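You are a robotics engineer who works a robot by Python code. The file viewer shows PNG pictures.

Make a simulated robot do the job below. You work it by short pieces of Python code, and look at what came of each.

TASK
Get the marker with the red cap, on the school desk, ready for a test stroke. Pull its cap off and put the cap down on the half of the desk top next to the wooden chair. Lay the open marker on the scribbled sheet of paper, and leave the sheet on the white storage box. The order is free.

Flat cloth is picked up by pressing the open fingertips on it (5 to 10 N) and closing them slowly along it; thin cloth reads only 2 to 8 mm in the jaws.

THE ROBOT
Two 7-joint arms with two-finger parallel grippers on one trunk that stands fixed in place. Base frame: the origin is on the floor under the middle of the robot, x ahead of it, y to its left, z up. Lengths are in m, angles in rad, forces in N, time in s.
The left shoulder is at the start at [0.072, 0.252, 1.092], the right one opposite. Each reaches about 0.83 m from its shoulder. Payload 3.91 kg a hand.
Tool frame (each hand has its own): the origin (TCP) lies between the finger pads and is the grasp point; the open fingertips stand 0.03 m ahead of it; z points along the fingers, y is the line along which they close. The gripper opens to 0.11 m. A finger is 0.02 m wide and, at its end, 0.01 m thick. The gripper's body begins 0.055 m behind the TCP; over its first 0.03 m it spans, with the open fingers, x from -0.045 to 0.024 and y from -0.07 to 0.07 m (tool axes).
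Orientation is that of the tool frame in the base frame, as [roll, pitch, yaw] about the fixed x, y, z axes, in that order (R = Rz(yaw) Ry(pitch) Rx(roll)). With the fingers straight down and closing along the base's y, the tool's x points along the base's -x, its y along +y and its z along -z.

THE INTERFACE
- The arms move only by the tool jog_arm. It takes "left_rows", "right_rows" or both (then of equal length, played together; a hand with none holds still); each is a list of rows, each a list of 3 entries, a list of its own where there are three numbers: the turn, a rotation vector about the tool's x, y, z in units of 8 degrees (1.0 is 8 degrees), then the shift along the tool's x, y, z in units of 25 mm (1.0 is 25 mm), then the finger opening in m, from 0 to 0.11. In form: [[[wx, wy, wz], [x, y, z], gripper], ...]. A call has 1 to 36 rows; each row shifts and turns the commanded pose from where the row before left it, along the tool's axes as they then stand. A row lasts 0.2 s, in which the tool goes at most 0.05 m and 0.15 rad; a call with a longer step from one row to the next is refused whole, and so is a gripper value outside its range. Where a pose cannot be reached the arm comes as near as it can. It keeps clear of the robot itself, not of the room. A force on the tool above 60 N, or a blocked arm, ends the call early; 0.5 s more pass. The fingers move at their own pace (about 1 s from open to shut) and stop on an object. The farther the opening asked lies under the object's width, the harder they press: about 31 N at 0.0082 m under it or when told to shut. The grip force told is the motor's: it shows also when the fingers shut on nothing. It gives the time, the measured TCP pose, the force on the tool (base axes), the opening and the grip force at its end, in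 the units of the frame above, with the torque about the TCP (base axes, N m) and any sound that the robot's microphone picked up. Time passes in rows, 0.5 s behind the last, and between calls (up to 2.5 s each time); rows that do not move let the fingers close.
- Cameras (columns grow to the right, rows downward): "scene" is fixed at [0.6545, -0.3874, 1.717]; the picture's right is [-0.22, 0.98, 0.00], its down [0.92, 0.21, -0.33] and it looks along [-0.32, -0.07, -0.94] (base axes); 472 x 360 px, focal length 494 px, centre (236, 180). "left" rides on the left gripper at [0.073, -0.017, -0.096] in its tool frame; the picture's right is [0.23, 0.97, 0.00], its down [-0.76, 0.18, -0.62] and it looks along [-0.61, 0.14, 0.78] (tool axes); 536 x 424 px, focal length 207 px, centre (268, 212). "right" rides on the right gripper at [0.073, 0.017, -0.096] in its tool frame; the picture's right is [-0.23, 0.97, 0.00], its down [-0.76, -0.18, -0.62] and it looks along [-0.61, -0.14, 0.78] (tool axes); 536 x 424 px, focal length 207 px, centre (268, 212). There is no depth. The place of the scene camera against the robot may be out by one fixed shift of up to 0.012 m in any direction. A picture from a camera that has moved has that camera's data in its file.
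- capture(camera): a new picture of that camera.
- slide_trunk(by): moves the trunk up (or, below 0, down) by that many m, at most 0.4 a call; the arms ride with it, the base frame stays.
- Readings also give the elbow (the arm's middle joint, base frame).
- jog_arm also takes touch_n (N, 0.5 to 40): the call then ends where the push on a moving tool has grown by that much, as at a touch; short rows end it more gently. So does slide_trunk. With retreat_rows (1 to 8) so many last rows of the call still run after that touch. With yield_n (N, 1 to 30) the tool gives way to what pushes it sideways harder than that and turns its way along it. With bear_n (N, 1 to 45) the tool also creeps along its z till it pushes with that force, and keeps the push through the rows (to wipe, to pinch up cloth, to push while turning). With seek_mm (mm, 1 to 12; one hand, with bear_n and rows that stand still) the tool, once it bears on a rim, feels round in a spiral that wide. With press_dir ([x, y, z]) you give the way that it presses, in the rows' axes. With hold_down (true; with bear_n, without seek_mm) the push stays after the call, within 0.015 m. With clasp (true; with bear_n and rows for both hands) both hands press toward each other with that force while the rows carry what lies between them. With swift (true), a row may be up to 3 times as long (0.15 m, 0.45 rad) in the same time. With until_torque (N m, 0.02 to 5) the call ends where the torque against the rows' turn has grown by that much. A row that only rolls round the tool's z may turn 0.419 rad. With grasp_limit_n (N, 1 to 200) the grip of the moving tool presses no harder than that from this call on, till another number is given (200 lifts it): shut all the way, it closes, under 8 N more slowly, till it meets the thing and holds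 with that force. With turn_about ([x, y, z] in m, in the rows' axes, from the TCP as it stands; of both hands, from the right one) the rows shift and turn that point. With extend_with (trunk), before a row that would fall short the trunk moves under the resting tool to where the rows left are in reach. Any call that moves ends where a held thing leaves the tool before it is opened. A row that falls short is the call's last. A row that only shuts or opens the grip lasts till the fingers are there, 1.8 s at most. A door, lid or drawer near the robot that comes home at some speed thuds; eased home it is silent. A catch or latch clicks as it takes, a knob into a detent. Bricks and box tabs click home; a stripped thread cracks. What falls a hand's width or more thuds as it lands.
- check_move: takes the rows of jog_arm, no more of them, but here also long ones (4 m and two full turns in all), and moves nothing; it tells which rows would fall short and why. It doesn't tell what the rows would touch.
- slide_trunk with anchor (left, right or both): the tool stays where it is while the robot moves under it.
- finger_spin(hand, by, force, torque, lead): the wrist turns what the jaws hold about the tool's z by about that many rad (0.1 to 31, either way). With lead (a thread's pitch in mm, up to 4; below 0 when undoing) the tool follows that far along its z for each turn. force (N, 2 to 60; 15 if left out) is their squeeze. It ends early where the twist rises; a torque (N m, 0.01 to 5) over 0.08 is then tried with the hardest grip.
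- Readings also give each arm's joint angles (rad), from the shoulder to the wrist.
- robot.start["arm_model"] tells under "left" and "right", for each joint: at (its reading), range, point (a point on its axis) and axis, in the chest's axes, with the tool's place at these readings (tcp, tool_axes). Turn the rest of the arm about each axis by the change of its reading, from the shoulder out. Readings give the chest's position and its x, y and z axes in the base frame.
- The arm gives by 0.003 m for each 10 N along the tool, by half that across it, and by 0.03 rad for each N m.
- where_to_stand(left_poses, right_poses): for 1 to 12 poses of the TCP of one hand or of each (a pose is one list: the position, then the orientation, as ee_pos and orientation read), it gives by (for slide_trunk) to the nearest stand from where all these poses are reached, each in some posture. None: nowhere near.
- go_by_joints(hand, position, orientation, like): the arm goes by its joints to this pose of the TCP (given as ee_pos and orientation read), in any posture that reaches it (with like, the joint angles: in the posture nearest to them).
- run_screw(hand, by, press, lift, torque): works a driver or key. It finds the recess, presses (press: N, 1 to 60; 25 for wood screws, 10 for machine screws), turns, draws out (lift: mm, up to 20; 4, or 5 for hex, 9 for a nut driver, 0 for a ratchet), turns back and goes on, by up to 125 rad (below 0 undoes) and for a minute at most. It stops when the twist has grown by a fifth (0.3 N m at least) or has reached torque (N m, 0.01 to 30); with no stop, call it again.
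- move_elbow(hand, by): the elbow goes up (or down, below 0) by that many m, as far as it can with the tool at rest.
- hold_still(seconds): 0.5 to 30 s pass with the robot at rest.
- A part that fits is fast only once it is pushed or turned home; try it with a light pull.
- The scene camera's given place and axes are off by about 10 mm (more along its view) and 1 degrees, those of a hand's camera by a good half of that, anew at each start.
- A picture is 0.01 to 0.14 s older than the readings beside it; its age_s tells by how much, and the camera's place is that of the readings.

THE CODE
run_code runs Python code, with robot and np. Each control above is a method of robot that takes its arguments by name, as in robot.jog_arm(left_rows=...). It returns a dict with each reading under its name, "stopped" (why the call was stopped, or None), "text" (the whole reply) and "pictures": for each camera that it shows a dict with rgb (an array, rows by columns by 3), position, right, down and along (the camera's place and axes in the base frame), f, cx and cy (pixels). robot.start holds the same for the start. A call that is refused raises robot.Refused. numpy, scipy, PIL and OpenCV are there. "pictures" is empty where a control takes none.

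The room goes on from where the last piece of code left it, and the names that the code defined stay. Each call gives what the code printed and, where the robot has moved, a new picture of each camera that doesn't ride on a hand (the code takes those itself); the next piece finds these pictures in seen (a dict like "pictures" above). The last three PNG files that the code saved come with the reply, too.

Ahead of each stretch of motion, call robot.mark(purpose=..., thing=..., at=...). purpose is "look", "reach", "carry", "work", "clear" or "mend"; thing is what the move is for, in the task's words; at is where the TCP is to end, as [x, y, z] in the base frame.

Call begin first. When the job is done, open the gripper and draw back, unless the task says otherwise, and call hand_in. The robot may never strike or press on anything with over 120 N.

Request:
begin()

```text
The code runs in /workdir/runs/start0.
time: 0.0
left_ee_pos: [0.4243, -0.0791, 1.0797]
left_orientation: [-3.14, -0.001, 3.141]
left_ft_force: [-0.1, -1.2, -0.2]
left_torque: [-0.04, 0.05, -0.03]
left_finger_gap: 0.1102
left_grasp_force: 0.0
left_joint angles: [2.299, -0.042, -1.248, 1.468, -1.395, 1.899, -1.571]
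left_elbow: [0.3948, 0.2084, 1.1673]
right_ee_pos: [0.2748, -0.4036, 1.106]
right_orientation: [3.14, 0.003, 3.14]
right_ft_force: [0.6, -0.7, 0.1]
right_torque: [0.01, 0.0, -0.01]
right_finger_gap: 0.1098
right_grasp_force: 0.0
right_joint angles: [1.162, 1.871, -0.01, 2.272, -0.946, 1.866, -2.442]
right_elbow: [0.0361, -0.5691, 1.1883]
trunk travel left (down, up): [-0.357, 0.158]
chest position: [0.0546, 0.0002, 1.1018]
chest axes: [[0.8633, 0.0002, -0.5046], [-0.0002, 1.0, 0.0], [0.5046, 0.0001, 0.8633]]
at 0 s; pictures: scene
```

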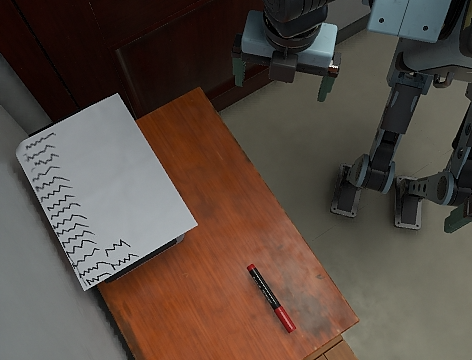

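```python
from PIL import Image
import json
s=robot.start
for k,v in s.items():
    if k not in('pictures','text'): print(k,v)
def save(p,name,sc=2):
    im=Image.fromarray(np.asarray(p['rgb']).astype(np.uint8)); im=im.resize((im.width*sc,im.height*sc),Image.LANCZOS); im.save(name)
P0={}
for c in ['scene','left','right']:
    r=robot.capture(camera=c); p=r['pictures'][c]; P0[c]=p
    print(c,{k:v for k,v in p.items() if k!='rgb'})
    save(p,c+'.png',3 if c=='scene' else 2)
```

```text
stopped None
time 0.0
left_ee_pos [0.4243, -0.0791, 1.0797]
left_orientation [-3.14, -0.001, 3.141]
left_ft_force [-0.1, -1.2, -0.2]
left_torque [-0.04, 0.05, -0.03]
left_finger_gap 0.1102
left_grasp_force 0.0
left_joint angles [2.299, -0.042, -1.248, 1.468, -1.395, 1.899, -1.571]
left_elbow [0.3948, 0.2084, 1.1673]
right_ee_pos [0.2748, -0.4036, 1.106]
right_orientation [3.14, 0.003, 3.14]
right_ft_force [0.6, -0.7, 0.1]
right_torque [0.01, 0.0, -0.01]
right_finger_gap 0.1098
right_grasp_force 0.0
right_joint angles [1.162, 1.871, -0.01, 2.272, -0.946, 1.866, -2.442]
right_elbow [0.0361, -0.5691, 1.1883]
trunk travel left (down, up) [-0.357, 0.158]
chest position [0.0546, 0.0002, 1.1018]
chest axes [[0.8633, 0.0002, -0.5046], [-0.0002, 1.0, 0.0], [0.5046, 0.0001, 0.8633]]
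arm_model {'left': {'at': [2.2993, -0.04119, -1.24808, 1.46712, -1.39487, 1.89857, -1.57115], 'range': [[-1.15192, 2.96706], [-0.40143, 2.56563], [-2.56563, 2.56563], [0.03491, 2.51327], [-2.86234, 2.86234], [-2.00713, 2.00713], [-3.00197, 3.00197]], 'point': [[0.02, 0.182, 0.0], [0.02, 0.252, 0.0], [0.0944, 0.2479, 0.0664], [0.2609, 0.2098, 0.2277], [0.268, 0.1185, 0.2742], [0.2342, -0.0793, 0.3323], [0.2619, -0.0793, 0.2849]], 'axis': [[0.0, -1.0, 0.0], [-0.6657, 0.0, 0.7462], [-0.7456, 0.0413, -0.6651], [0.6216, -0.3168, -0.7164], [0.1619, 0.9468, -0.2782], [0.8634, 0.0006, 0.5045], [-0.5045, -0.0001, 0.8634]], 'slides': [False, False, False, False, False, False, False], 'tcp': [0.33, -0.0793, 0.1683], 'tool_axes': [[-0.8634, -0.0002, -0.5045], [-0.0002, 1.0, 0.0], [0.5045, 0.0001, -0.8634]]}, 'right': {'at': [1.16239, 1.87187, -0.01012, 2.27242, -0.94579, 1.86506, -2.44224], 'range': [[-1.15192, 2.96706], [-0.40143, 2.56563], [-2.56563, 2.56563], [0.03491, 2.51327], [-2.86234, 2.86234], [-2.00713, 2.00713], [-3.00197, 3.00197]], 'point': [[0.02, -0.182, 0.0], [0.02, -0.252, 0.0], [-0.0072, -0.3473, 0.0118], [-0.0584, -0.5699, 0.0666], [-0.009, -0.5315, 0.1481], [0.0925, -0.4032, 0.2781], [0.1203, -0.4031, 0.2306]], 'axis': [[0.0, -1.0, 0.0], [-0.3971, 0.0, -0.9178], [-0.2721, -0.955, 0.1178], [-0.8724, 0.2965, 0.3886], [0.4857, 0.6142, 0.6219], [-0.5545, 0.7666, -0.324], [0.5058, 0.0013, -0.8626]], 'slides': [False, False, False, False, False, False, False], 'tcp': [0.1886, -0.4029, 0.1142], 'tool_axes': [[-0.8626, 0.002, -0.5058], [0.0011, 1.0, 0.0022], [0.5058, 0.0013, -0.8626]]}}
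scene {'position': array([ 0.6545, -0.3874,  1.717 ]), 'right': array([-0.2183,  0.9759,  0.    ]), 'down': array([ 0.921 ,  0.206 , -0.3308]), 'along': array([-0.3228, -0.0722, -0.9437]), 'f': 494.5, 'cx': 236.0, 'cy': 180.0, 'age_s': 0.033}
left {'position': array([ 0.3513, -0.0962,  1.1758]), 'right': array([-0.2275,  0.9738,  0.0012]), 'down': array([0.7615, 0.1772, 0.6235]), 'along': array([ 0.607 ,  0.1427, -0.7818]), 'f': 207.0, 'cx': 268.0, 'cy': 212.0, 'age_s': 0.028}
right {'position': array([ 0.2044, -0.3838,  1.2028]), 'right': array([0.23  , 0.9732, 0.0021]), 'down': array([ 0.7606, -0.1811,  0.6234]), 'along': array([ 0.6071, -0.1418, -0.7819]), 'f': 207.0, 'cx': 268.0, 'cy': 212.0, 'age_s': 0.036}
at 0 s; pictures: scene.png, left.png, right.png
```

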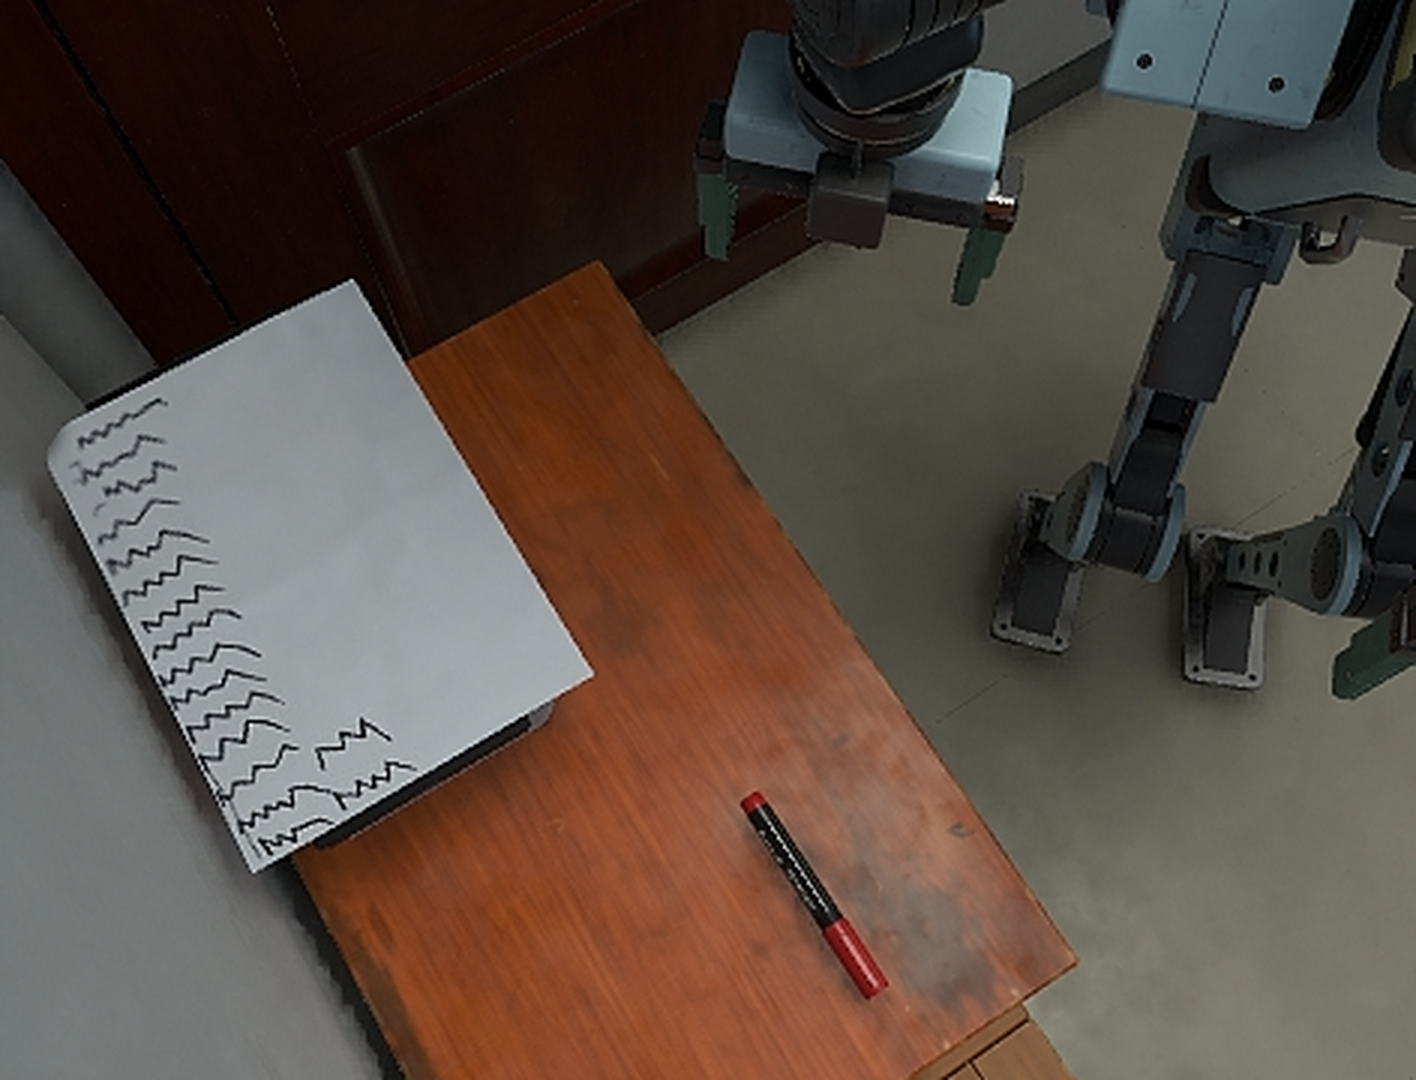

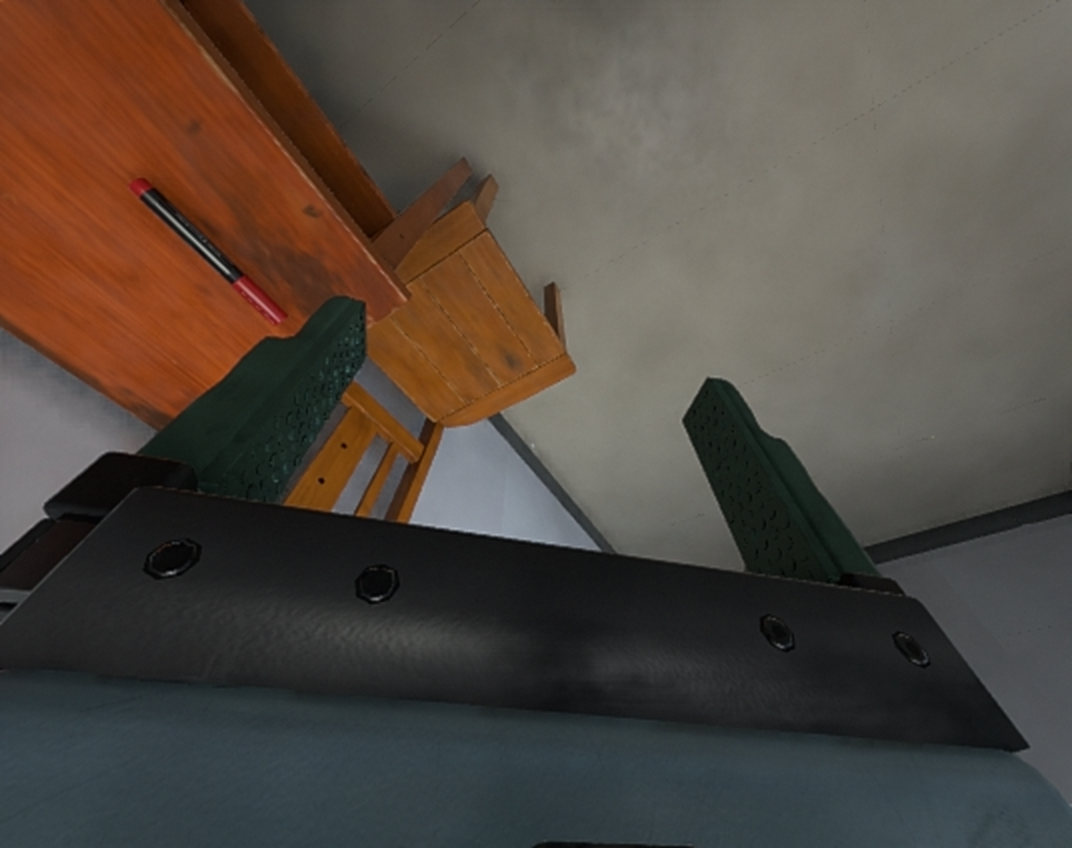

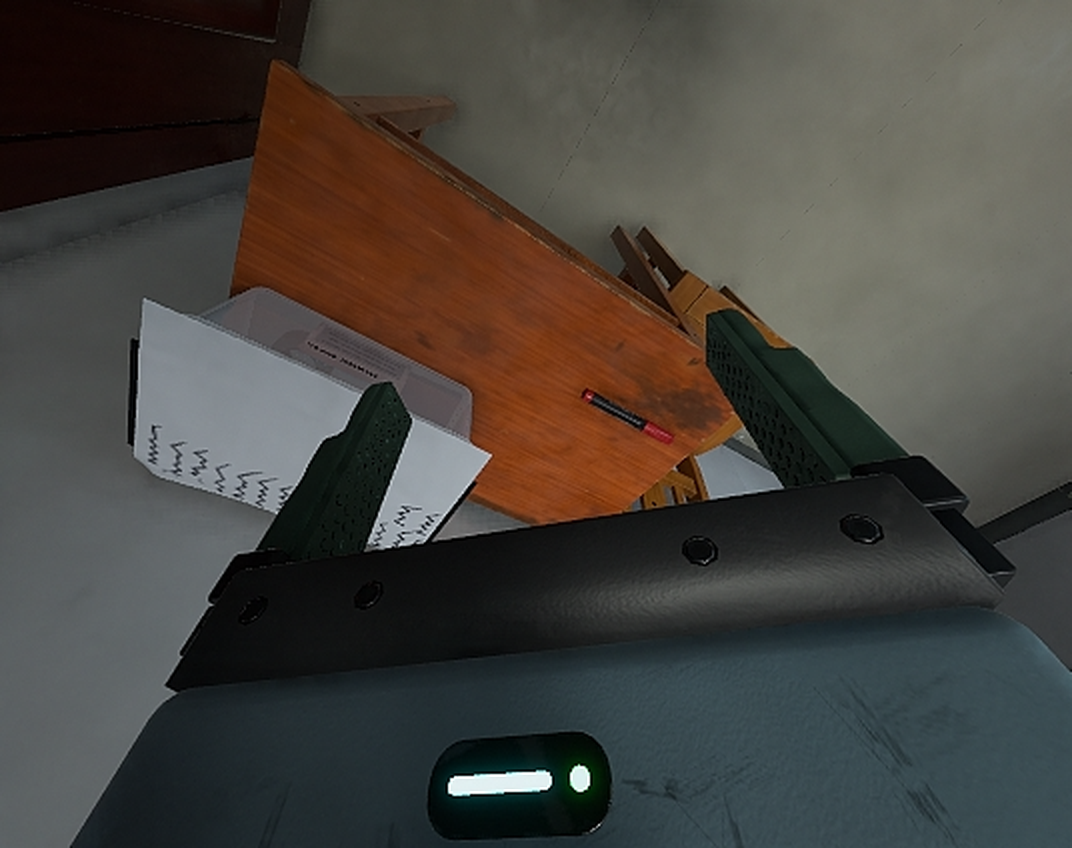

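```python
def crop(p,box,name,sc=8,grid=10):
    from PIL import ImageDraw
    im=Image.fromarray(np.asarray(p['rgb']).astype(np.uint8)).crop(box)
    im=im.resize((im.width*sc,im.height*sc),Image.BICUBIC)
    d=ImageDraw.Draw(im)
    for x in range((box[0]//grid+1)*grid,box[2],grid):
        d.line([((x-box[0])*sc,0),((x-box[0])*sc,8)],fill='yellow'); d.text(((x-box[0])*sc+2,8),str(x),fill='yellow')
    for y in range((box[1]//grid+1)*grid,box[3],grid):
        d.line([(0,(y-box[1])*sc),(8,(y-box[1])*sc)],fill='yellow'); d.text((10,(y-box[1])*sc-5),str(y),fill='yellow')
    im.save(name)
crop(P0['scene'],(230,250,320,345),'a.png',10)
crop(P0['left'],(55,75,155,175),'b.png',10)
crop(P0['right'],(280,180,350,235),'c.png',14)
```

```text
at 0 s; pictures: a.png, b.png, c.png
```

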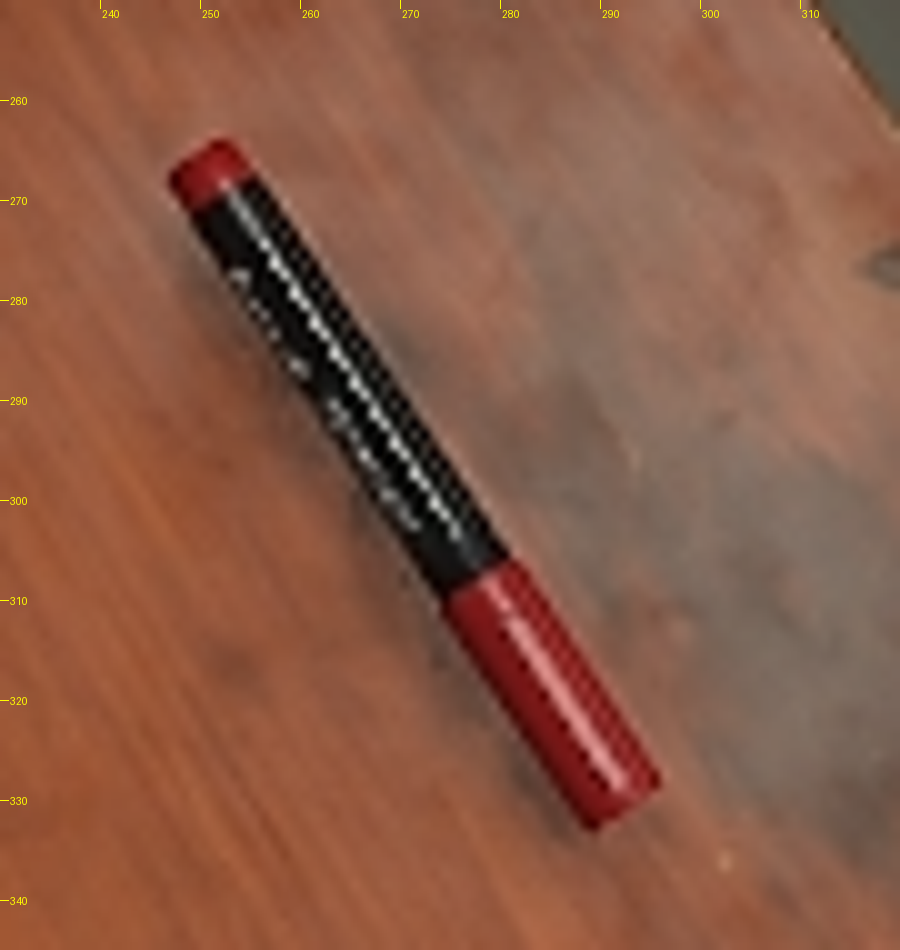

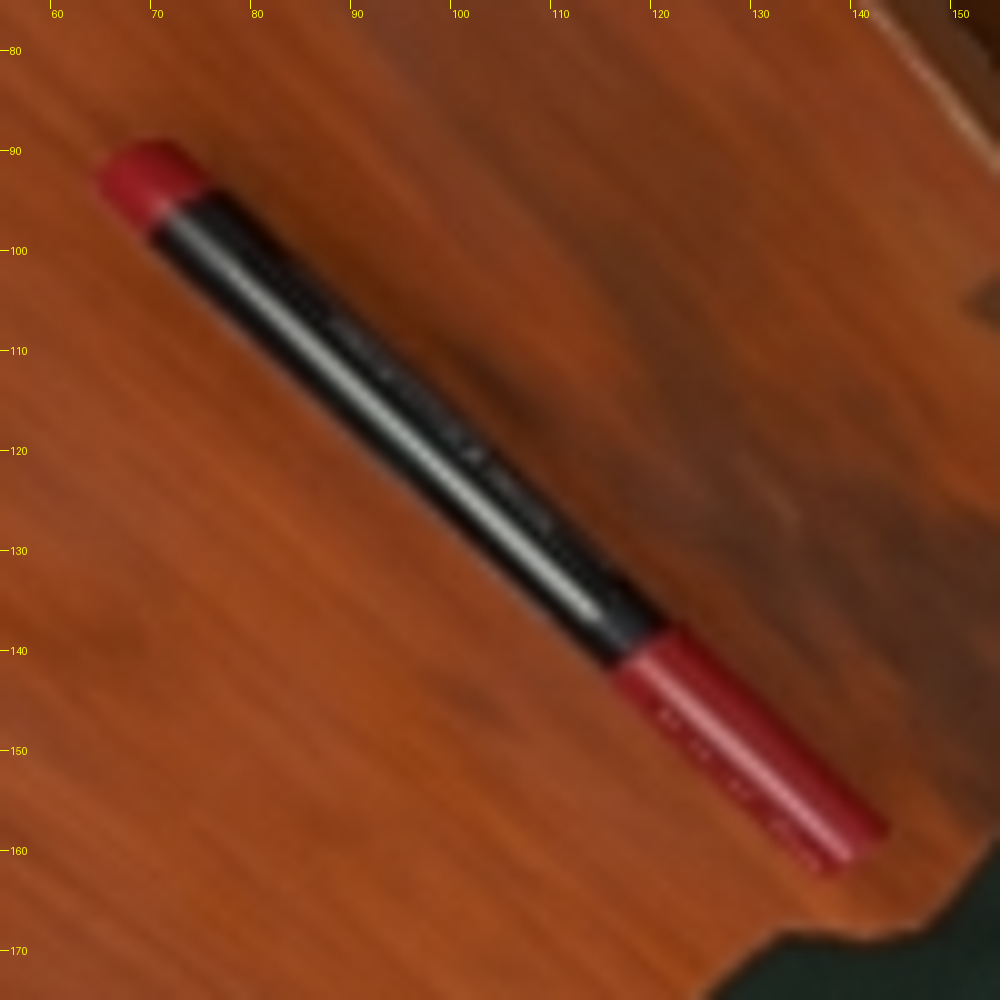

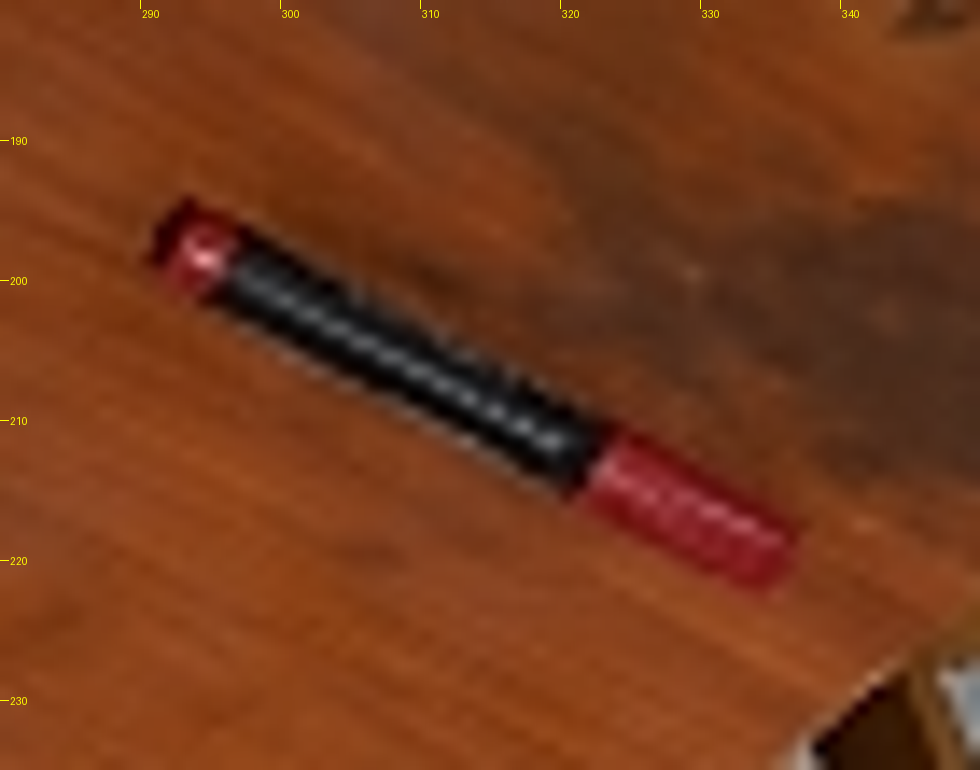

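```python
np.set_printoptions(precision=4,suppress=True)
def ray(p,uv):
    d=p['along']+p['right']*(uv[0]-p['cx'])/p['f']+p['down']*(uv[1]-p['cy'])/p['f']
    return np.array(p['position']),d/np.linalg.norm(d)
def tri(obs):
    A=np.zeros((3,3));b=np.zeros(3)
    R=[ray(p,uv) for p,uv in obs]
    for o,d in R:
        M=np.eye(3)-np.outer(d,d);A+=M;b+=M@o
    x=np.linalg.solve(A,b)
    return x,np.array([np.linalg.norm(np.cross(x-o,d)) for o,d in R])
def onz(p,uv,z):
    o,d=ray(p,uv);return o+d*(z-o[2])/d[2]
def proj(p,x):
    v=np.array(x)-p['position'];z=v@p['along']
    return np.array([p['cx']+p['f']*(v@p['right'])/z,p['cy']+p['f']*(v@p['down'])/z])
S,L,Rr=P0['scene'],P0['left'],P0['right']
pts={'tail':[(S,(249.6,265.3)),(L,(67.8,91)),(Rr,(292.2,196.8))],
'joint':[(S,(278,307.9)),(L,(119.2,139.8)),(Rr,(322.3,213))],
'captip':[(S,(292.7,330.8)),(L,(141,160.3)),(Rr,(335.3,219.8))],
'deskcornerL':[(S,(1077/3,963/3)),(L,(409/2,298/2))],
'deskcornerR':[(S,(598/3,261/3)),(Rr,(274/2,61/2))],
'spot':[(S,(960/3,829/3)),(L,(312/2,211/2)),(Rr,(697/2,361/2))],
'spot2':[(S,(840/3,741/3)),(L,(193/2,126/2)),(Rr,(637/2,343/2))],
'paperA':[(S,(353/3,279/3)),(Rr,(144/2,298/2))],
'paperB':[(S,(594/3,674/3)),(Rr,(491/2,455/2))],
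}
for k,o in pts.items():
    print(k,*tri(o))
    if len(o)==3:
        for i in range(3): print('    ',*tri([o[j] for j in range(3) if j!=i]))
crop(S,(0,80,220,310),'a.png',5,20)
crop(Rr,(50,130,270,290),'b.png',6,20)
```

```text
tail [ 0.4894 -0.3958  0.7903] [0.0077 0.0105 0.0053]
     [ 0.4775 -0.3896  0.8063] [0.0034 0.0034]
     [ 0.4963 -0.3939  0.7851] [0.0027 0.0027]
     [ 0.4888 -0.4009  0.7817] [0.0081 0.0081]
joint [ 0.5546 -0.3297  0.7923] [0.0072 0.0103 0.0058]
     [ 0.5402 -0.3259  0.8086] [0.0034 0.0034]
     [ 0.5613 -0.3268  0.789 ] [0.0029 0.0029]
     [ 0.5552 -0.3343  0.7828] [0.0075 0.0075]
captip [ 0.5887 -0.2972  0.7898] [0.0064 0.0093 0.0049]
     [ 0.5741 -0.2952  0.8049] [0.0026 0.0026]
     [ 0.5946 -0.2939  0.7868] [0.0022 0.0022]
     [ 0.5897 -0.3007  0.782 ] [0.007 0.007]
deskcornerL [ 0.5454 -0.1812  0.7607] [0.0061 0.0061]
deskcornerR [ 0.1351 -0.5848  0.7605] [0.0018 0.0018]
spot [ 0.4802 -0.2623  0.7826] [0.007  0.0089 0.0053]
     [ 0.47   -0.2608  0.7976] [0.0028 0.0028]
     [ 0.4858 -0.2595  0.7789] [0.0035 0.0035]
     [ 0.4802 -0.2662  0.7712] [0.0065 0.0065]
spot2 [ 0.439  -0.3383  0.7902] [0.0146 0.0116 0.0142]
     [ 0.4239 -0.3276  0.8163] [0.0005 0.0005]
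     [ 0.4465 -0.3348  0.7795] [0.0124 0.0124]
     [ 0.4392 -0.3509  0.7715] [0.0083 0.0083]
paperA [ 0.2538 -0.704   0.8948] [0.0011 0.0011]
paperB [ 0.4678 -0.4935  0.8995] [0.0019 0.0019]
at 0 s; pictures: a.png, b.png
```

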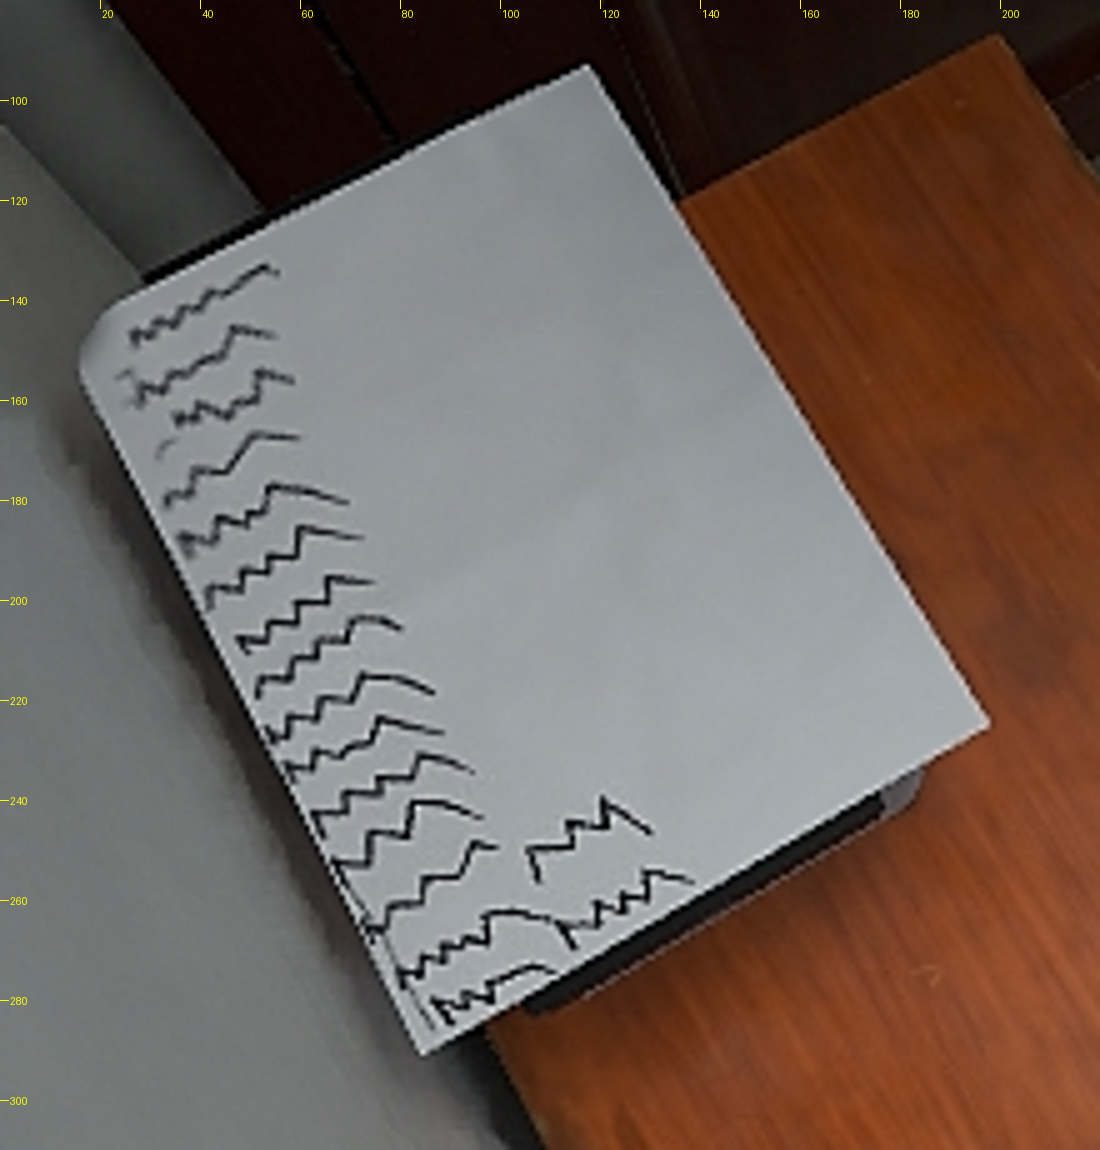

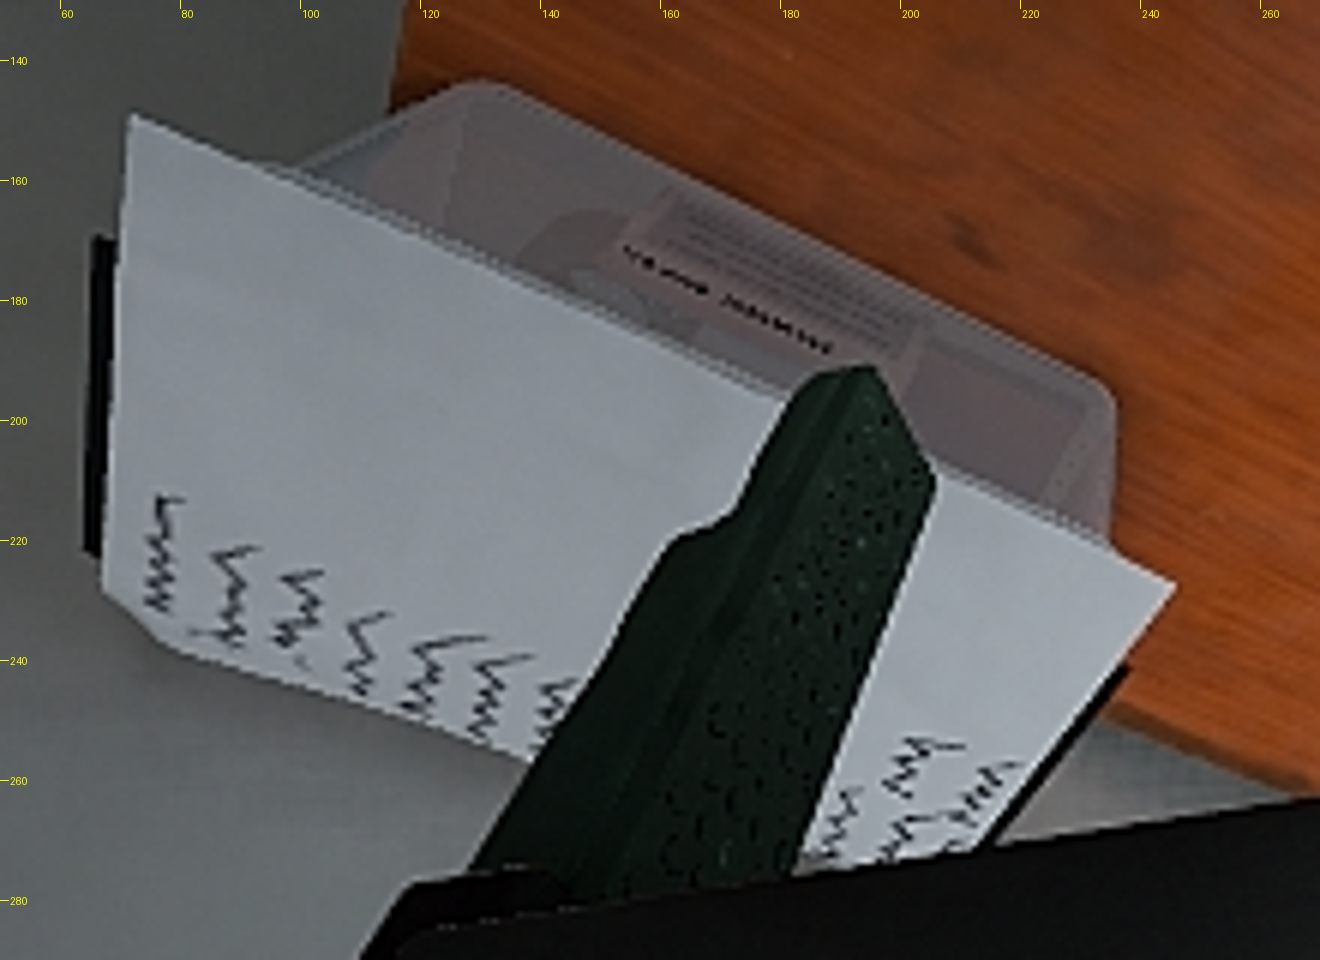

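```python
from scipy.spatial.transform import Rotation as Ro, Slerp
from scipy.optimize import least_squares
AM=s['arm_model']; CP=np.array(s['chest position']); CA=np.array(s['chest axes']).T
def fk(h,q,full=False):
    m=AM[h];R=np.eye(3);t=np.zeros(3);pts=[]
    for i in range(7):
        a=np.array(m['axis'][i]);a=a/np.linalg.norm(a);p=np.array(m['point'][i])
        pts.append(CP+CA@(R@p+t))
        Ri=Ro.from_rotvec(a*(q[i]-m['at'][i])).as_matrix();ti=p-Ri@p
        t=R@ti+t;R=R@Ri
    pos=CP+CA@(R@np.array(m['tcp'])+t);Rt=CA@R@np.array(m['tool_axes']).T
    return (pos,Rt,pts) if full else (pos,Rt)
for h in('left','right'): print(fk(h,s[h+'_joint angles']))
def ik(h,p,R,q0):
    lo,hi=np.array(AM[h]['range']).T
    def f(q):
        a,b=fk(h,q);return np.r_[(a-p)*10,Ro.from_matrix(b@R.T).as_rotvec(),0.01*(q-q0)]
    r=least_squares(f,np.clip(q0,lo+.01,hi-.01),bounds=(lo,hi));return r.x,np.linalg.norm(r.fun[:6])
def Rright(hd):  # marker heading (tail->cap), fingers down, camera on tail side
    c=np.array([np.cos(hd),np.sin(hd),0]);x=-c;z=np.array([0,0,-1.]);return np.c_[x,np.cross(z,x),z]
def Rleft(hd,tilt,top=True):
    c=np.array([np.cos(hd),np.sin(hd),0]);up=np.array([0,0,1.])
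    z=-c*np.sin(tilt)-up*np.cos(tilt);x=(-c*np.cos(tilt)+up*np.sin(tilt))*(1 if top else -1)
    return np.c_[x,np.cross(z,x),z]
rpy=lambda R:Ro.from_matrix(R).as_euler('xyz')
D=np.radians
ql=np.array(s['left_joint angles']);qr=np.array(s['right_joint angles'])
print('paper corners',[onz(S,uv,0.897) for uv in[(117.7,92.7),(198,224.6),(84.4,291),(11,146)]])
print('desk back edge',[onz(S,uv,0.775) for uv in[(97,286),(135,359)]])
print('door foot',[onz(S,uv,0) for uv in[(220,112),(275,81)]],'wall foot',[onz(L,uv,0) for uv in[(250,207),(306,276)]])
for name,p,hd in[('grasp',(0.52,-0.365,0.81),45),('hand',(0.50,-0.39,0.95),90),('hand',(0.51,-0.39,0.95),105),('hand',(0.52,-0.38,0.95),120),('paper',(0.43,-0.67,0.93),90),('paper',(0.43,-0.67,0.93),105),('paper',(0.43,-0.67,0.93),45)]:
    q,e=ik('right',np.array(p),Rright(D(hd)),qr);print(name,hd,q,round(e,4),fk('right',q,True)[2][3], robot.where_to_stand(right_poses=[list(p)+list(rpy(Rright(D(hd))))])['text'])
for top in(True,False):
  for name,p,hd,t in[('hand',(0.49,-0.30,0.95),90,45),('hand',(0.49,-0.30,0.95),105,45),('hand',(0.49,-0.30,0.95),105,35),('put',(0.50,-0.32,0.805),90,45),('put',(0.50,-0.32,0.805),105,45),('put',(0.50,-0.32,0.805),125,45),('put',(0.50,-0.32,0.805),125,35)]:
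    R=Rleft(D(hd),D(t),top);q,e=ik('left',np.array(p),R,ql);print(top,name,hd,t,q,round(e,4),robot.where_to_stand(left_poses=[list(p)+list(rpy(R))])['text'])
```

```text
(array([ 0.424 , -0.0792,  1.0804]), array([[-0.9999,  0.0011, -0.    ],
       [ 0.001 ,  1.    ,  0.0008],
       [ 0.    ,  0.0008, -0.9999]]))
(array([ 0.2752, -0.4028,  1.1051]), array([[-0.9999,  0.0019,  0.0006],
       [ 0.0019,  1.    ,  0.0015],
       [-0.0006,  0.0015, -0.9999]]))
paper corners [array([ 0.2533, -0.7042,  0.897 ]), array([ 0.4667, -0.4957,  0.897 ]), array([ 0.6149, -0.6493,  0.897 ]), array([ 0.3991, -0.8597,  0.897 ])]
desk back edge [array([ 0.5951, -0.6681,  0.775 ]), array([ 0.7034, -0.5619,  0.775 ])]
door foot [array([-0.1912, -0.6399, -0.    ]), array([-0.3716, -0.4588,  0.    ])] wall foot [array([ 1.2489, -0.0169,  0.    ]), array([1.9502, 0.6551, 0.    ])]
grasp 45 [ 2.5009  0.8982 -2.4247  1.7912 -1.5758  1.0027 -3.002 ] 0.1707 [ 0.2857 -0.4999  1.1579] by: 0.0
hand 90 [ 2.9388  0.958  -2.5656  2.1769 -1.9169  1.2245 -3.002 ] 0.8025 [ 0.2274 -0.5146  1.2272] by: 0.0
hand 105 [ 2.8989  0.9341 -2.5656  2.2106 -2.0816  1.229  -3.002 ] 0.981 [ 0.237  -0.5097  1.2254] by: 0.0
hand 120 [ 2.8598  0.897  -2.5656  2.2394 -2.2285  1.2187 -3.002 ] 1.1344 [ 0.2489 -0.5017  1.2253] by: 0.0
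paper 90 [-0.2611  2.5656 -0.74    1.2443 -2.8623 -1.0064 -2.6134] 0.0433 [ 0.278  -0.4499  1.2647] by: 0.0
paper 105 [-0.2611  2.5656 -0.7399  1.2443 -2.8623 -1.0065 -2.8752] 0.0433 [ 0.278  -0.4499  1.2647] by: 0.0
paper 45 [-0.261   2.5656 -0.74    1.2445 -2.8623 -1.0063 -1.8282] 0.0433 [ 0.2779 -0.4499  1.2647] by: 0.0
True hand 90 45 [ 1.8666 -0.3434 -1.2346  0.9939 -1.7312  1.0394 -0.361 ] 0.0002 by: None
True hand 105 45 [ 1.7562 -0.3524 -1.1472  1.1449 -2.1363  1.1097  0.0273] 0.0003 by: None
True hand 105 35 [ 1.9787 -0.4014 -1.3413  0.9772 -1.8436  1.1241  0.0392] 0.0003 by: None
True put 90 45 [ 1.7361 -0.4014 -1.5694  0.7541 -1.5042  0.6594 -0.5927] 0.0882 by: None
True put 105 45 [ 1.722  -0.4014 -1.5667  0.8447 -1.8884  0.6549 -0.0652] 0.0223 by: None
True put 125 45 [ 1.6774 -0.4014 -1.568   0.9719 -2.415   0.7601  0.62  ] 0.0529 by: None
True put 125 35 [ 1.7169 -0.4014 -1.5699  0.9564 -2.2529  0.8051  0.5285] 0.1745 by: None
False hand 90 45 [ 2.2136 -0.2637 -1.7628  1.2126 -1.5721  0.5721 -3.002 ] 0.2111 by: None
False hand 105 45 [ 2.0049 -0.2892 -1.473   1.145  -1.813   0.8671 -2.9898] 0.0003 by: None
False hand 105 35 [ 2.1654 -0.3738 -1.6171  1.0173 -1.5754  0.9246 -3.002 ] 0.0378 by: None
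False put 90 45 [ 1.9715 -0.4014 -2.0121  0.9654 -1.6896  0.3239 -3.002 ] 0.2565 by: None
False put 105 45 [ 1.8487 -0.4014 -1.795   0.8939 -1.8017  0.5225 -3.002 ] 0.0601 by: None
False put 125 45 [ 1.6806 -0.4014 -1.5726  0.9721 -2.4126  0.758  -2.5172] 0.053 by: None
False put 125 35 [ 1.7177 -0.4014 -1.5711  0.9565 -2.2527  0.8045 -2.6115] 0.1747 by: None
at 0 s; pictures: scene
```

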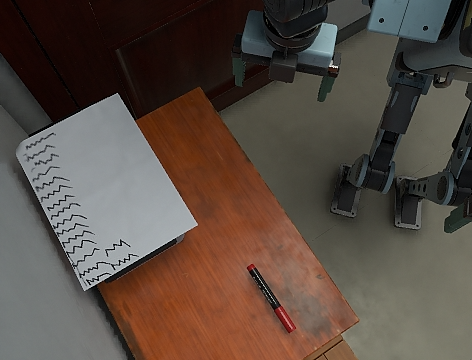

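```python
import time
def cur(r,h): return np.array(r[h+'_ee_pos']),Ro.from_euler('xyz',r[h+'_orientation']).as_matrix()
def rows_from(p0,R0,poses):
    rows=[]
    for p,R,g in poses:
        w=Ro.from_matrix(R0.T@R).as_rotvec()/D(8);t=R0.T@(p-p0)/0.025
        rows.append([[float(a) for a in w],[float(a) for a in t],float(g)]);p0,R0=p,R
    return rows
pl,Rl=cur(s,'left');pr,Rr0=cur(s,'right')
t0=time.time()
for p,hd,t in[((0.49,-0.30,0.95),90,45),((0.49,-0.30,0.95),105,45),((0.50,-0.32,0.805),105,45),((0.50,-0.28,0.805),105,45),((0.47,-0.2,0.95),90,45)]:
    r=robot.check_move(left_rows=rows_from(pl,Rl,[(np.array(p),Rleft(D(hd),D(t)),0.11)]));print(p,hd,t,r['text'])
print(time.time()-t0, r.keys())
for p,hd in[((0.52,-0.365,0.81),45),((0.52,-0.365,0.81),-135)]:
    r=robot.check_move(right_rows=rows_from(pr,Rr0,[(np.array(p),Rright(D(hd)),0.11)]));print(p,hd,r['text'])
```

```text
(0.49, -0.3, 0.95) 90 45 left hand would fall short: row 1 (row 1: the arm would meet the robot's body; short by 0.024 m and 0.157 rad; no clear posture reaches the last pose from here; it does with the tool turned by [-0.192, -0.14, 0.122] rad about the base axes; with extend_with the robot looks for a place from which the rows are in reach)
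(0.49, -0.3, 0.95) 105 45 left hand would fall short: row 1 (row 1: the arm would meet the robot's body; short by 0.007 m and 0.052 rad; no clear posture reaches the last pose from here; it does with the tool turned by [-0.14, -0.175, 0.122] rad about the base axes; with extend_with the robot looks for a place from which the rows are in reach)
(0.5, -0.32, 0.805) 105 45 left hand would fall short: row 1 (row 1: the arm would meet the robot's body; short by 0.048 m and 0.262 rad; no clear posture reaches the last pose from here; it does with the tool turned by [-0.244, -0.07, 0.0] rad about the base axes; with extend_with the robot looks for a place from which the rows are in reach)
(0.5, -0.28, 0.805) 105 45 every row is in reach
(0.47, -0.2, 0.95) 90 45 every row is in reach
0.5590107440948486 dict_keys(['stopped', 'text', 'every row is in reach', 'pictures'])
(0.52, -0.365, 0.81) 45 right hand would fall short: row 1 (row 1: joint 7 at its end (1 is at the shoulder); short by 0.086 m and 0.192 rad; another posture of the arm reaches the last pose; with extend_with the robot looks for a place from which the rows are in reach)
(0.52, -0.365, 0.81) -135 every row is in reach
at 0 s; pictures: scene
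```

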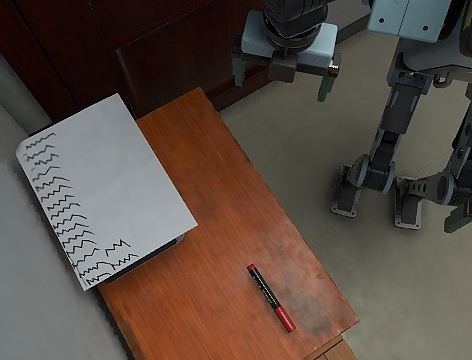

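```python
O=np.array([0.135,-0.585]);U=np.array([0.713,0.701]);V=np.array([0.701,-0.713])
print([ (np.round((onz(S,uv,0.775)[:2]-O)@U,3),np.round((onz(S,uv,0.775)[:2]-O)@V,3)) for uv in[(359,321),(199.3,87),(97,286)]])
print([ (np.round((onz(L,uv,0.775)[:2]-O)@U,3),np.round((onz(L,uv,0.775)[:2]-O)@V,3)) for uv in[(204,149),(84,0)]])
def ok(h,p0,R0,poses):
    r=robot.check_move(**{h+'_rows':rows_from(p0,R0,poses)});return r['text'].startswith('every row')
t0=time.time()
for t in(30,40,50):
  for hd in(105,120,135):
    out=[]
    for u in(0.42,0.46,0.50):
        best=None
        for v in(0.04,0.06,0.08,0.10,0.12):
            c=np.array([np.cos(D(hd)),np.sin(D(hd))]);xy=O+u*U+v*V+c*0.025*np.sin(D(t))
            if ok('left',pl,Rl,[(np.r_[xy,0.805],Rleft(D(hd),D(t)),0.03)]):best=v
            else:break
        out.append(best)
    print(t,hd,out)
print(time.time()-t0)
```

```text
[(np.float64(0.581), np.float64(0.002)), (np.float64(0.006), np.float64(0.004)), (np.float64(0.27), np.float64(0.382))]
[(np.float64(0.567), np.float64(-0.006)), (np.float64(0.324), np.float64(-0.009))]
30 105 [None, None, None]
30 120 [None, None, None]
30 135 [None, None, None]
40 105 [None, 0.04, 0.06]
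40 120 [None, 0.04, 0.06]
40 135 [None, None, 0.04]
50 105 [0.06, 0.08, 0.08]
50 120 [0.04, 0.06, 0.08]
50 135 [None, 0.04, 0.08]
5.878190755844116
at 0 s; pictures: scene
```

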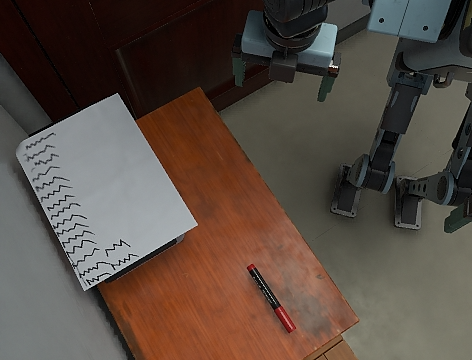

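```python
for h,p,(p0,R0) in[('left',L,(pl,Rl)),('right',Rr,(pr,Rr0))]:
    print(h,R0.T@(p['position']-p0))
    for y in(-0.055,0.055):
        for x in(-0.01,0.01): print(x,y,proj(p,p0+R0@np.array([x,y,0.03])),proj(p,p0+R0@np.array([x,y,0.0])))
crop(L,(110,135,200,260),'a1.png',7);crop(L,(330,175,420,300),'a2.png',7)
crop(Rr,(130,170,220,295),'b1.png',7);crop(Rr,(340,135,430,260),'b2.png',7)
def hcat(fs,name,gamma=1):
    ims=[np.array(Image.open(f)) for f in fs];H=max(i.shape[0] for i in ims)
    a=np.hstack([np.pad(i,((0,H-i.shape[0]),(0,0),(0,0))) for i in ims])
    Image.fromarray((255*(a/255.)**gamma).astype(np.uint8)).save(name)
hcat(['a1.png','a2.png'],'a.png',0.6);hcat(['b1.png','b2.png'],'b.png',0.6)
```

```text
left [ 0.0731 -0.0173 -0.096 ]
-0.01 -0.055 [187.2228 180.0471] [171.5853 206.1238]
0.01 -0.055 [186.9371 153.101 ] [169.4755 176.2632]
-0.01 0.055 [334.4222 208.4775] [345.9888 236.4099]
0.01 0.055 [346.3235 186.7857] [361.2797 213.3545]
right [ 0.0701  0.0198 -0.097 ]
-0.01 -0.055 [196.8204 206.2729] [184.4303 233.8398]
0.01 -0.055 [184.4861 184.2457] [168.52   210.3151]
-0.01 0.055 [344.0879 177.1558] [359.0504 202.6004]
0.01 0.055 [343.8955 149.8062] [360.5021 172.131 ]
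at 0 s; pictures: b2.png, a.png, b.png
```

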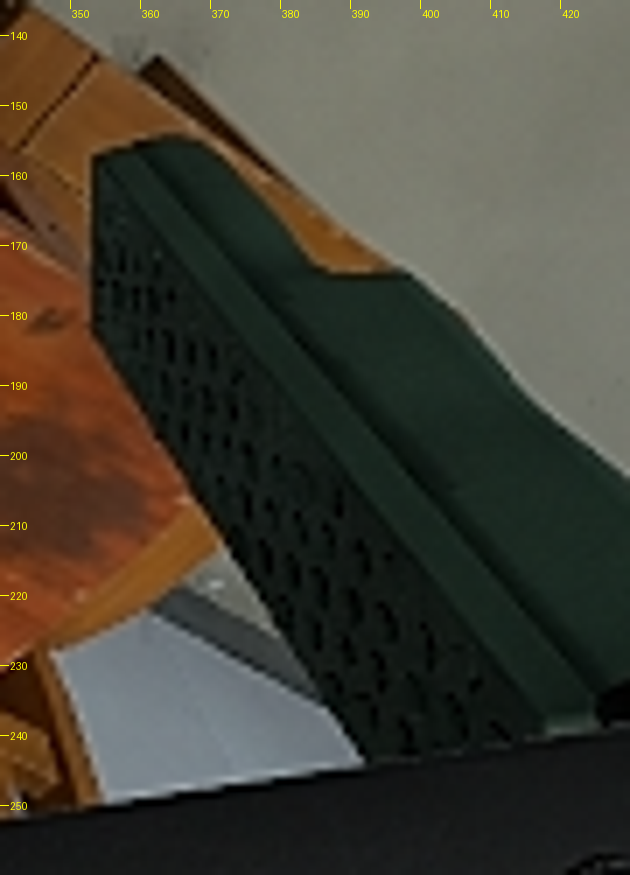

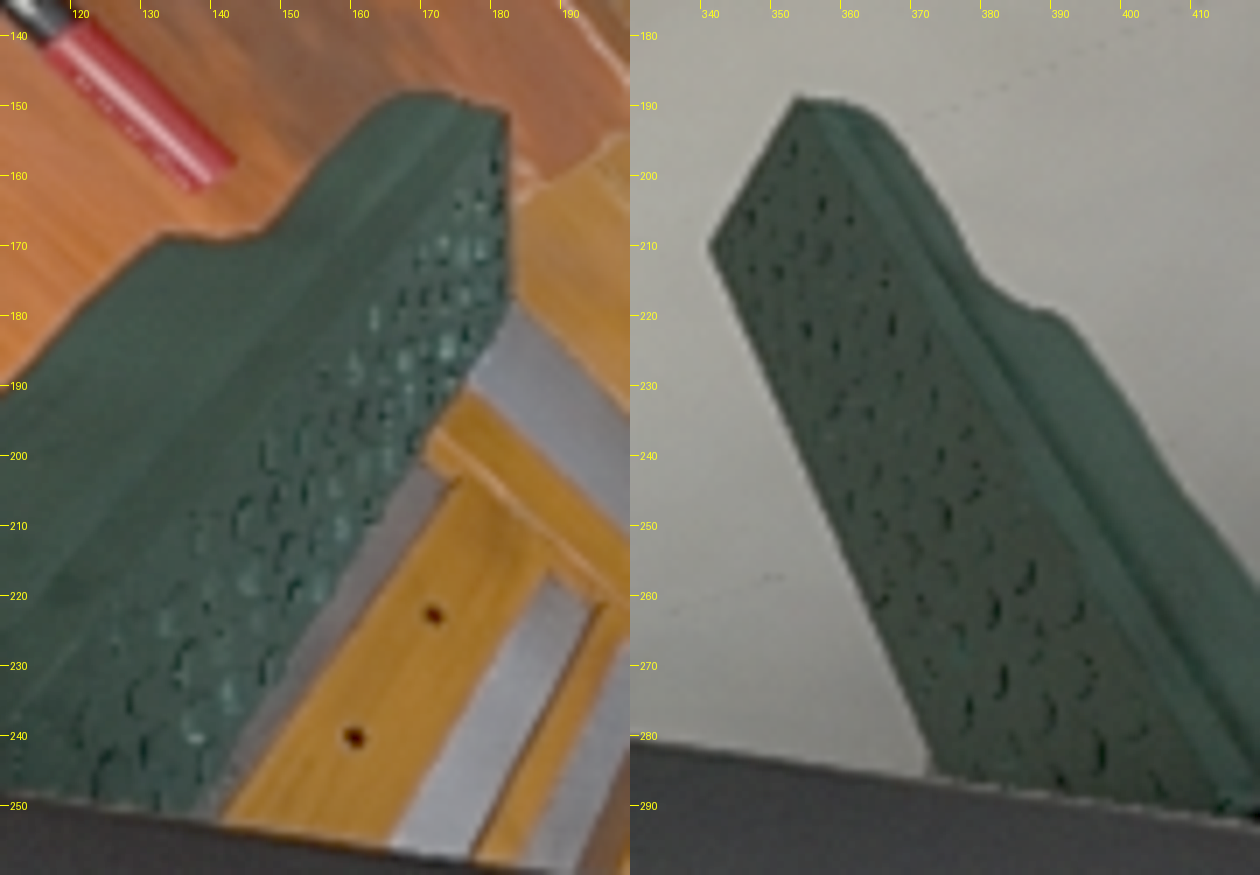

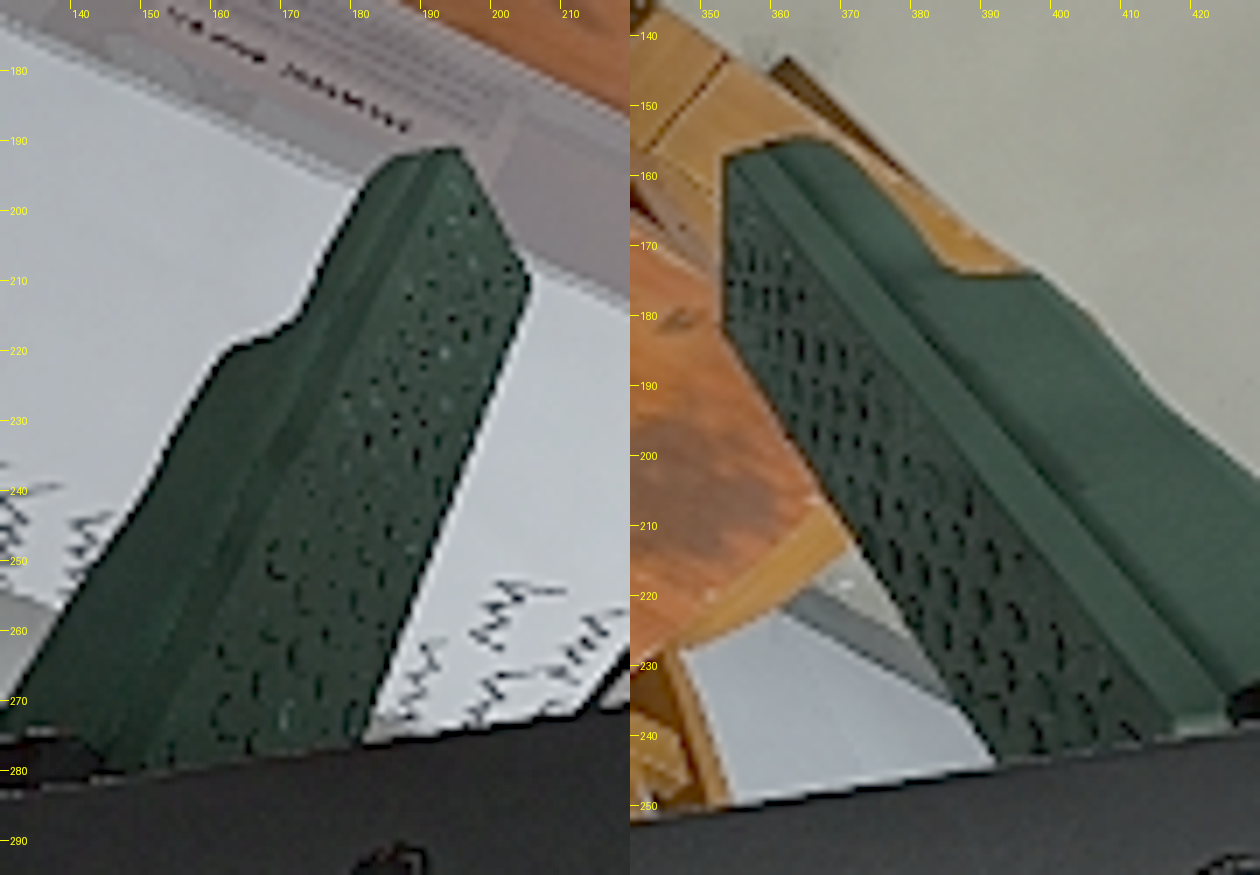

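```python
def snap(c):
    r=robot.capture(camera=c);p=dict(r['pictures'][c]);p['cam']=c;p['r']={k:v for k,v in r.items() if k not in('pictures','text')};return p
S,L,Rr=snap('scene'),snap('left'),snap('right')
print(Rr['r'],Rr['position'],L['position'])
```

```text
{'stopped': None, 'taken': ''} [ 0.2044 -0.3838  1.2028] [ 0.3513 -0.0962  1.1758]
at 0 s; pictures: none, as the robot has not moved
```

```python
r=robot.hold_still(seconds=0.5);print(r['text'])
S,L,Rr=snap('scene'),snap('left'),snap('right')
for h,p in[('left',L),('right',Rr)]:
    p0,R0=cur(r,h);print(p['position'],R0.T@(p['position']-p0),R0.T@p['right'],R0.T@p['down'],R0.T@p['along'])
```

```text
time: 0.5
left_ee_pos: [0.4242, -0.0792, 1.0797]
left_orientation: [-3.14, -0.001, 3.141]
left_ft_force: [-1.1, -0.3, 0.0]
left_mean force: [0.15, -0.08, 0.49]
left_torque: [-0.01, -0.01, 0.0]
left_finger_gap: 0.1102
left_grasp_force: 0.1
left_joint angles: [2.299, -0.042, -1.248, 1.468, -1.395, 1.899, -1.571]
left_elbow: [0.3948, 0.2084, 1.1673]
right_ee_pos: [0.2747, -0.4037, 1.1061]
right_orientation: [3.14, 0.003, 3.14]
right_ft_force: [0.7, -0.8, 0.5]
right_mean force: [0.05, 0.5, -0.03]
right_torque: [0.0, 0.0, 0.03]
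right_finger_gap: 0.1098
right_grasp_force: 0.1
right_joint angles: [1.162, 1.871, -0.01, 2.272, -0.946, 1.866, -2.442]
right_elbow: [0.0361, -0.5691, 1.1883]
trunk travel left (down, up): [-0.357, 0.158]
chest position: [0.0546, 0.0002, 1.1018]
chest axes: [[0.8633, 0.0, -0.5046], [0.0, 1.0, 0.0], [0.5046, 0.0, 0.8633]]
[ 0.3512 -0.0963  1.1758] [ 0.0731 -0.0173 -0.096 ] [ 0.2276  0.9738 -0.0027] [-0.7608  0.1762 -0.6246] [-0.6078  0.1442  0.7809]
[ 0.2043 -0.3839  1.2028] [ 0.0701  0.0198 -0.0969] [-0.2288  0.9736  0.0001] [-0.7627 -0.1791 -0.6215] [-0.6051 -0.1423  0.7834]
at 1 s; pictures: scene
```

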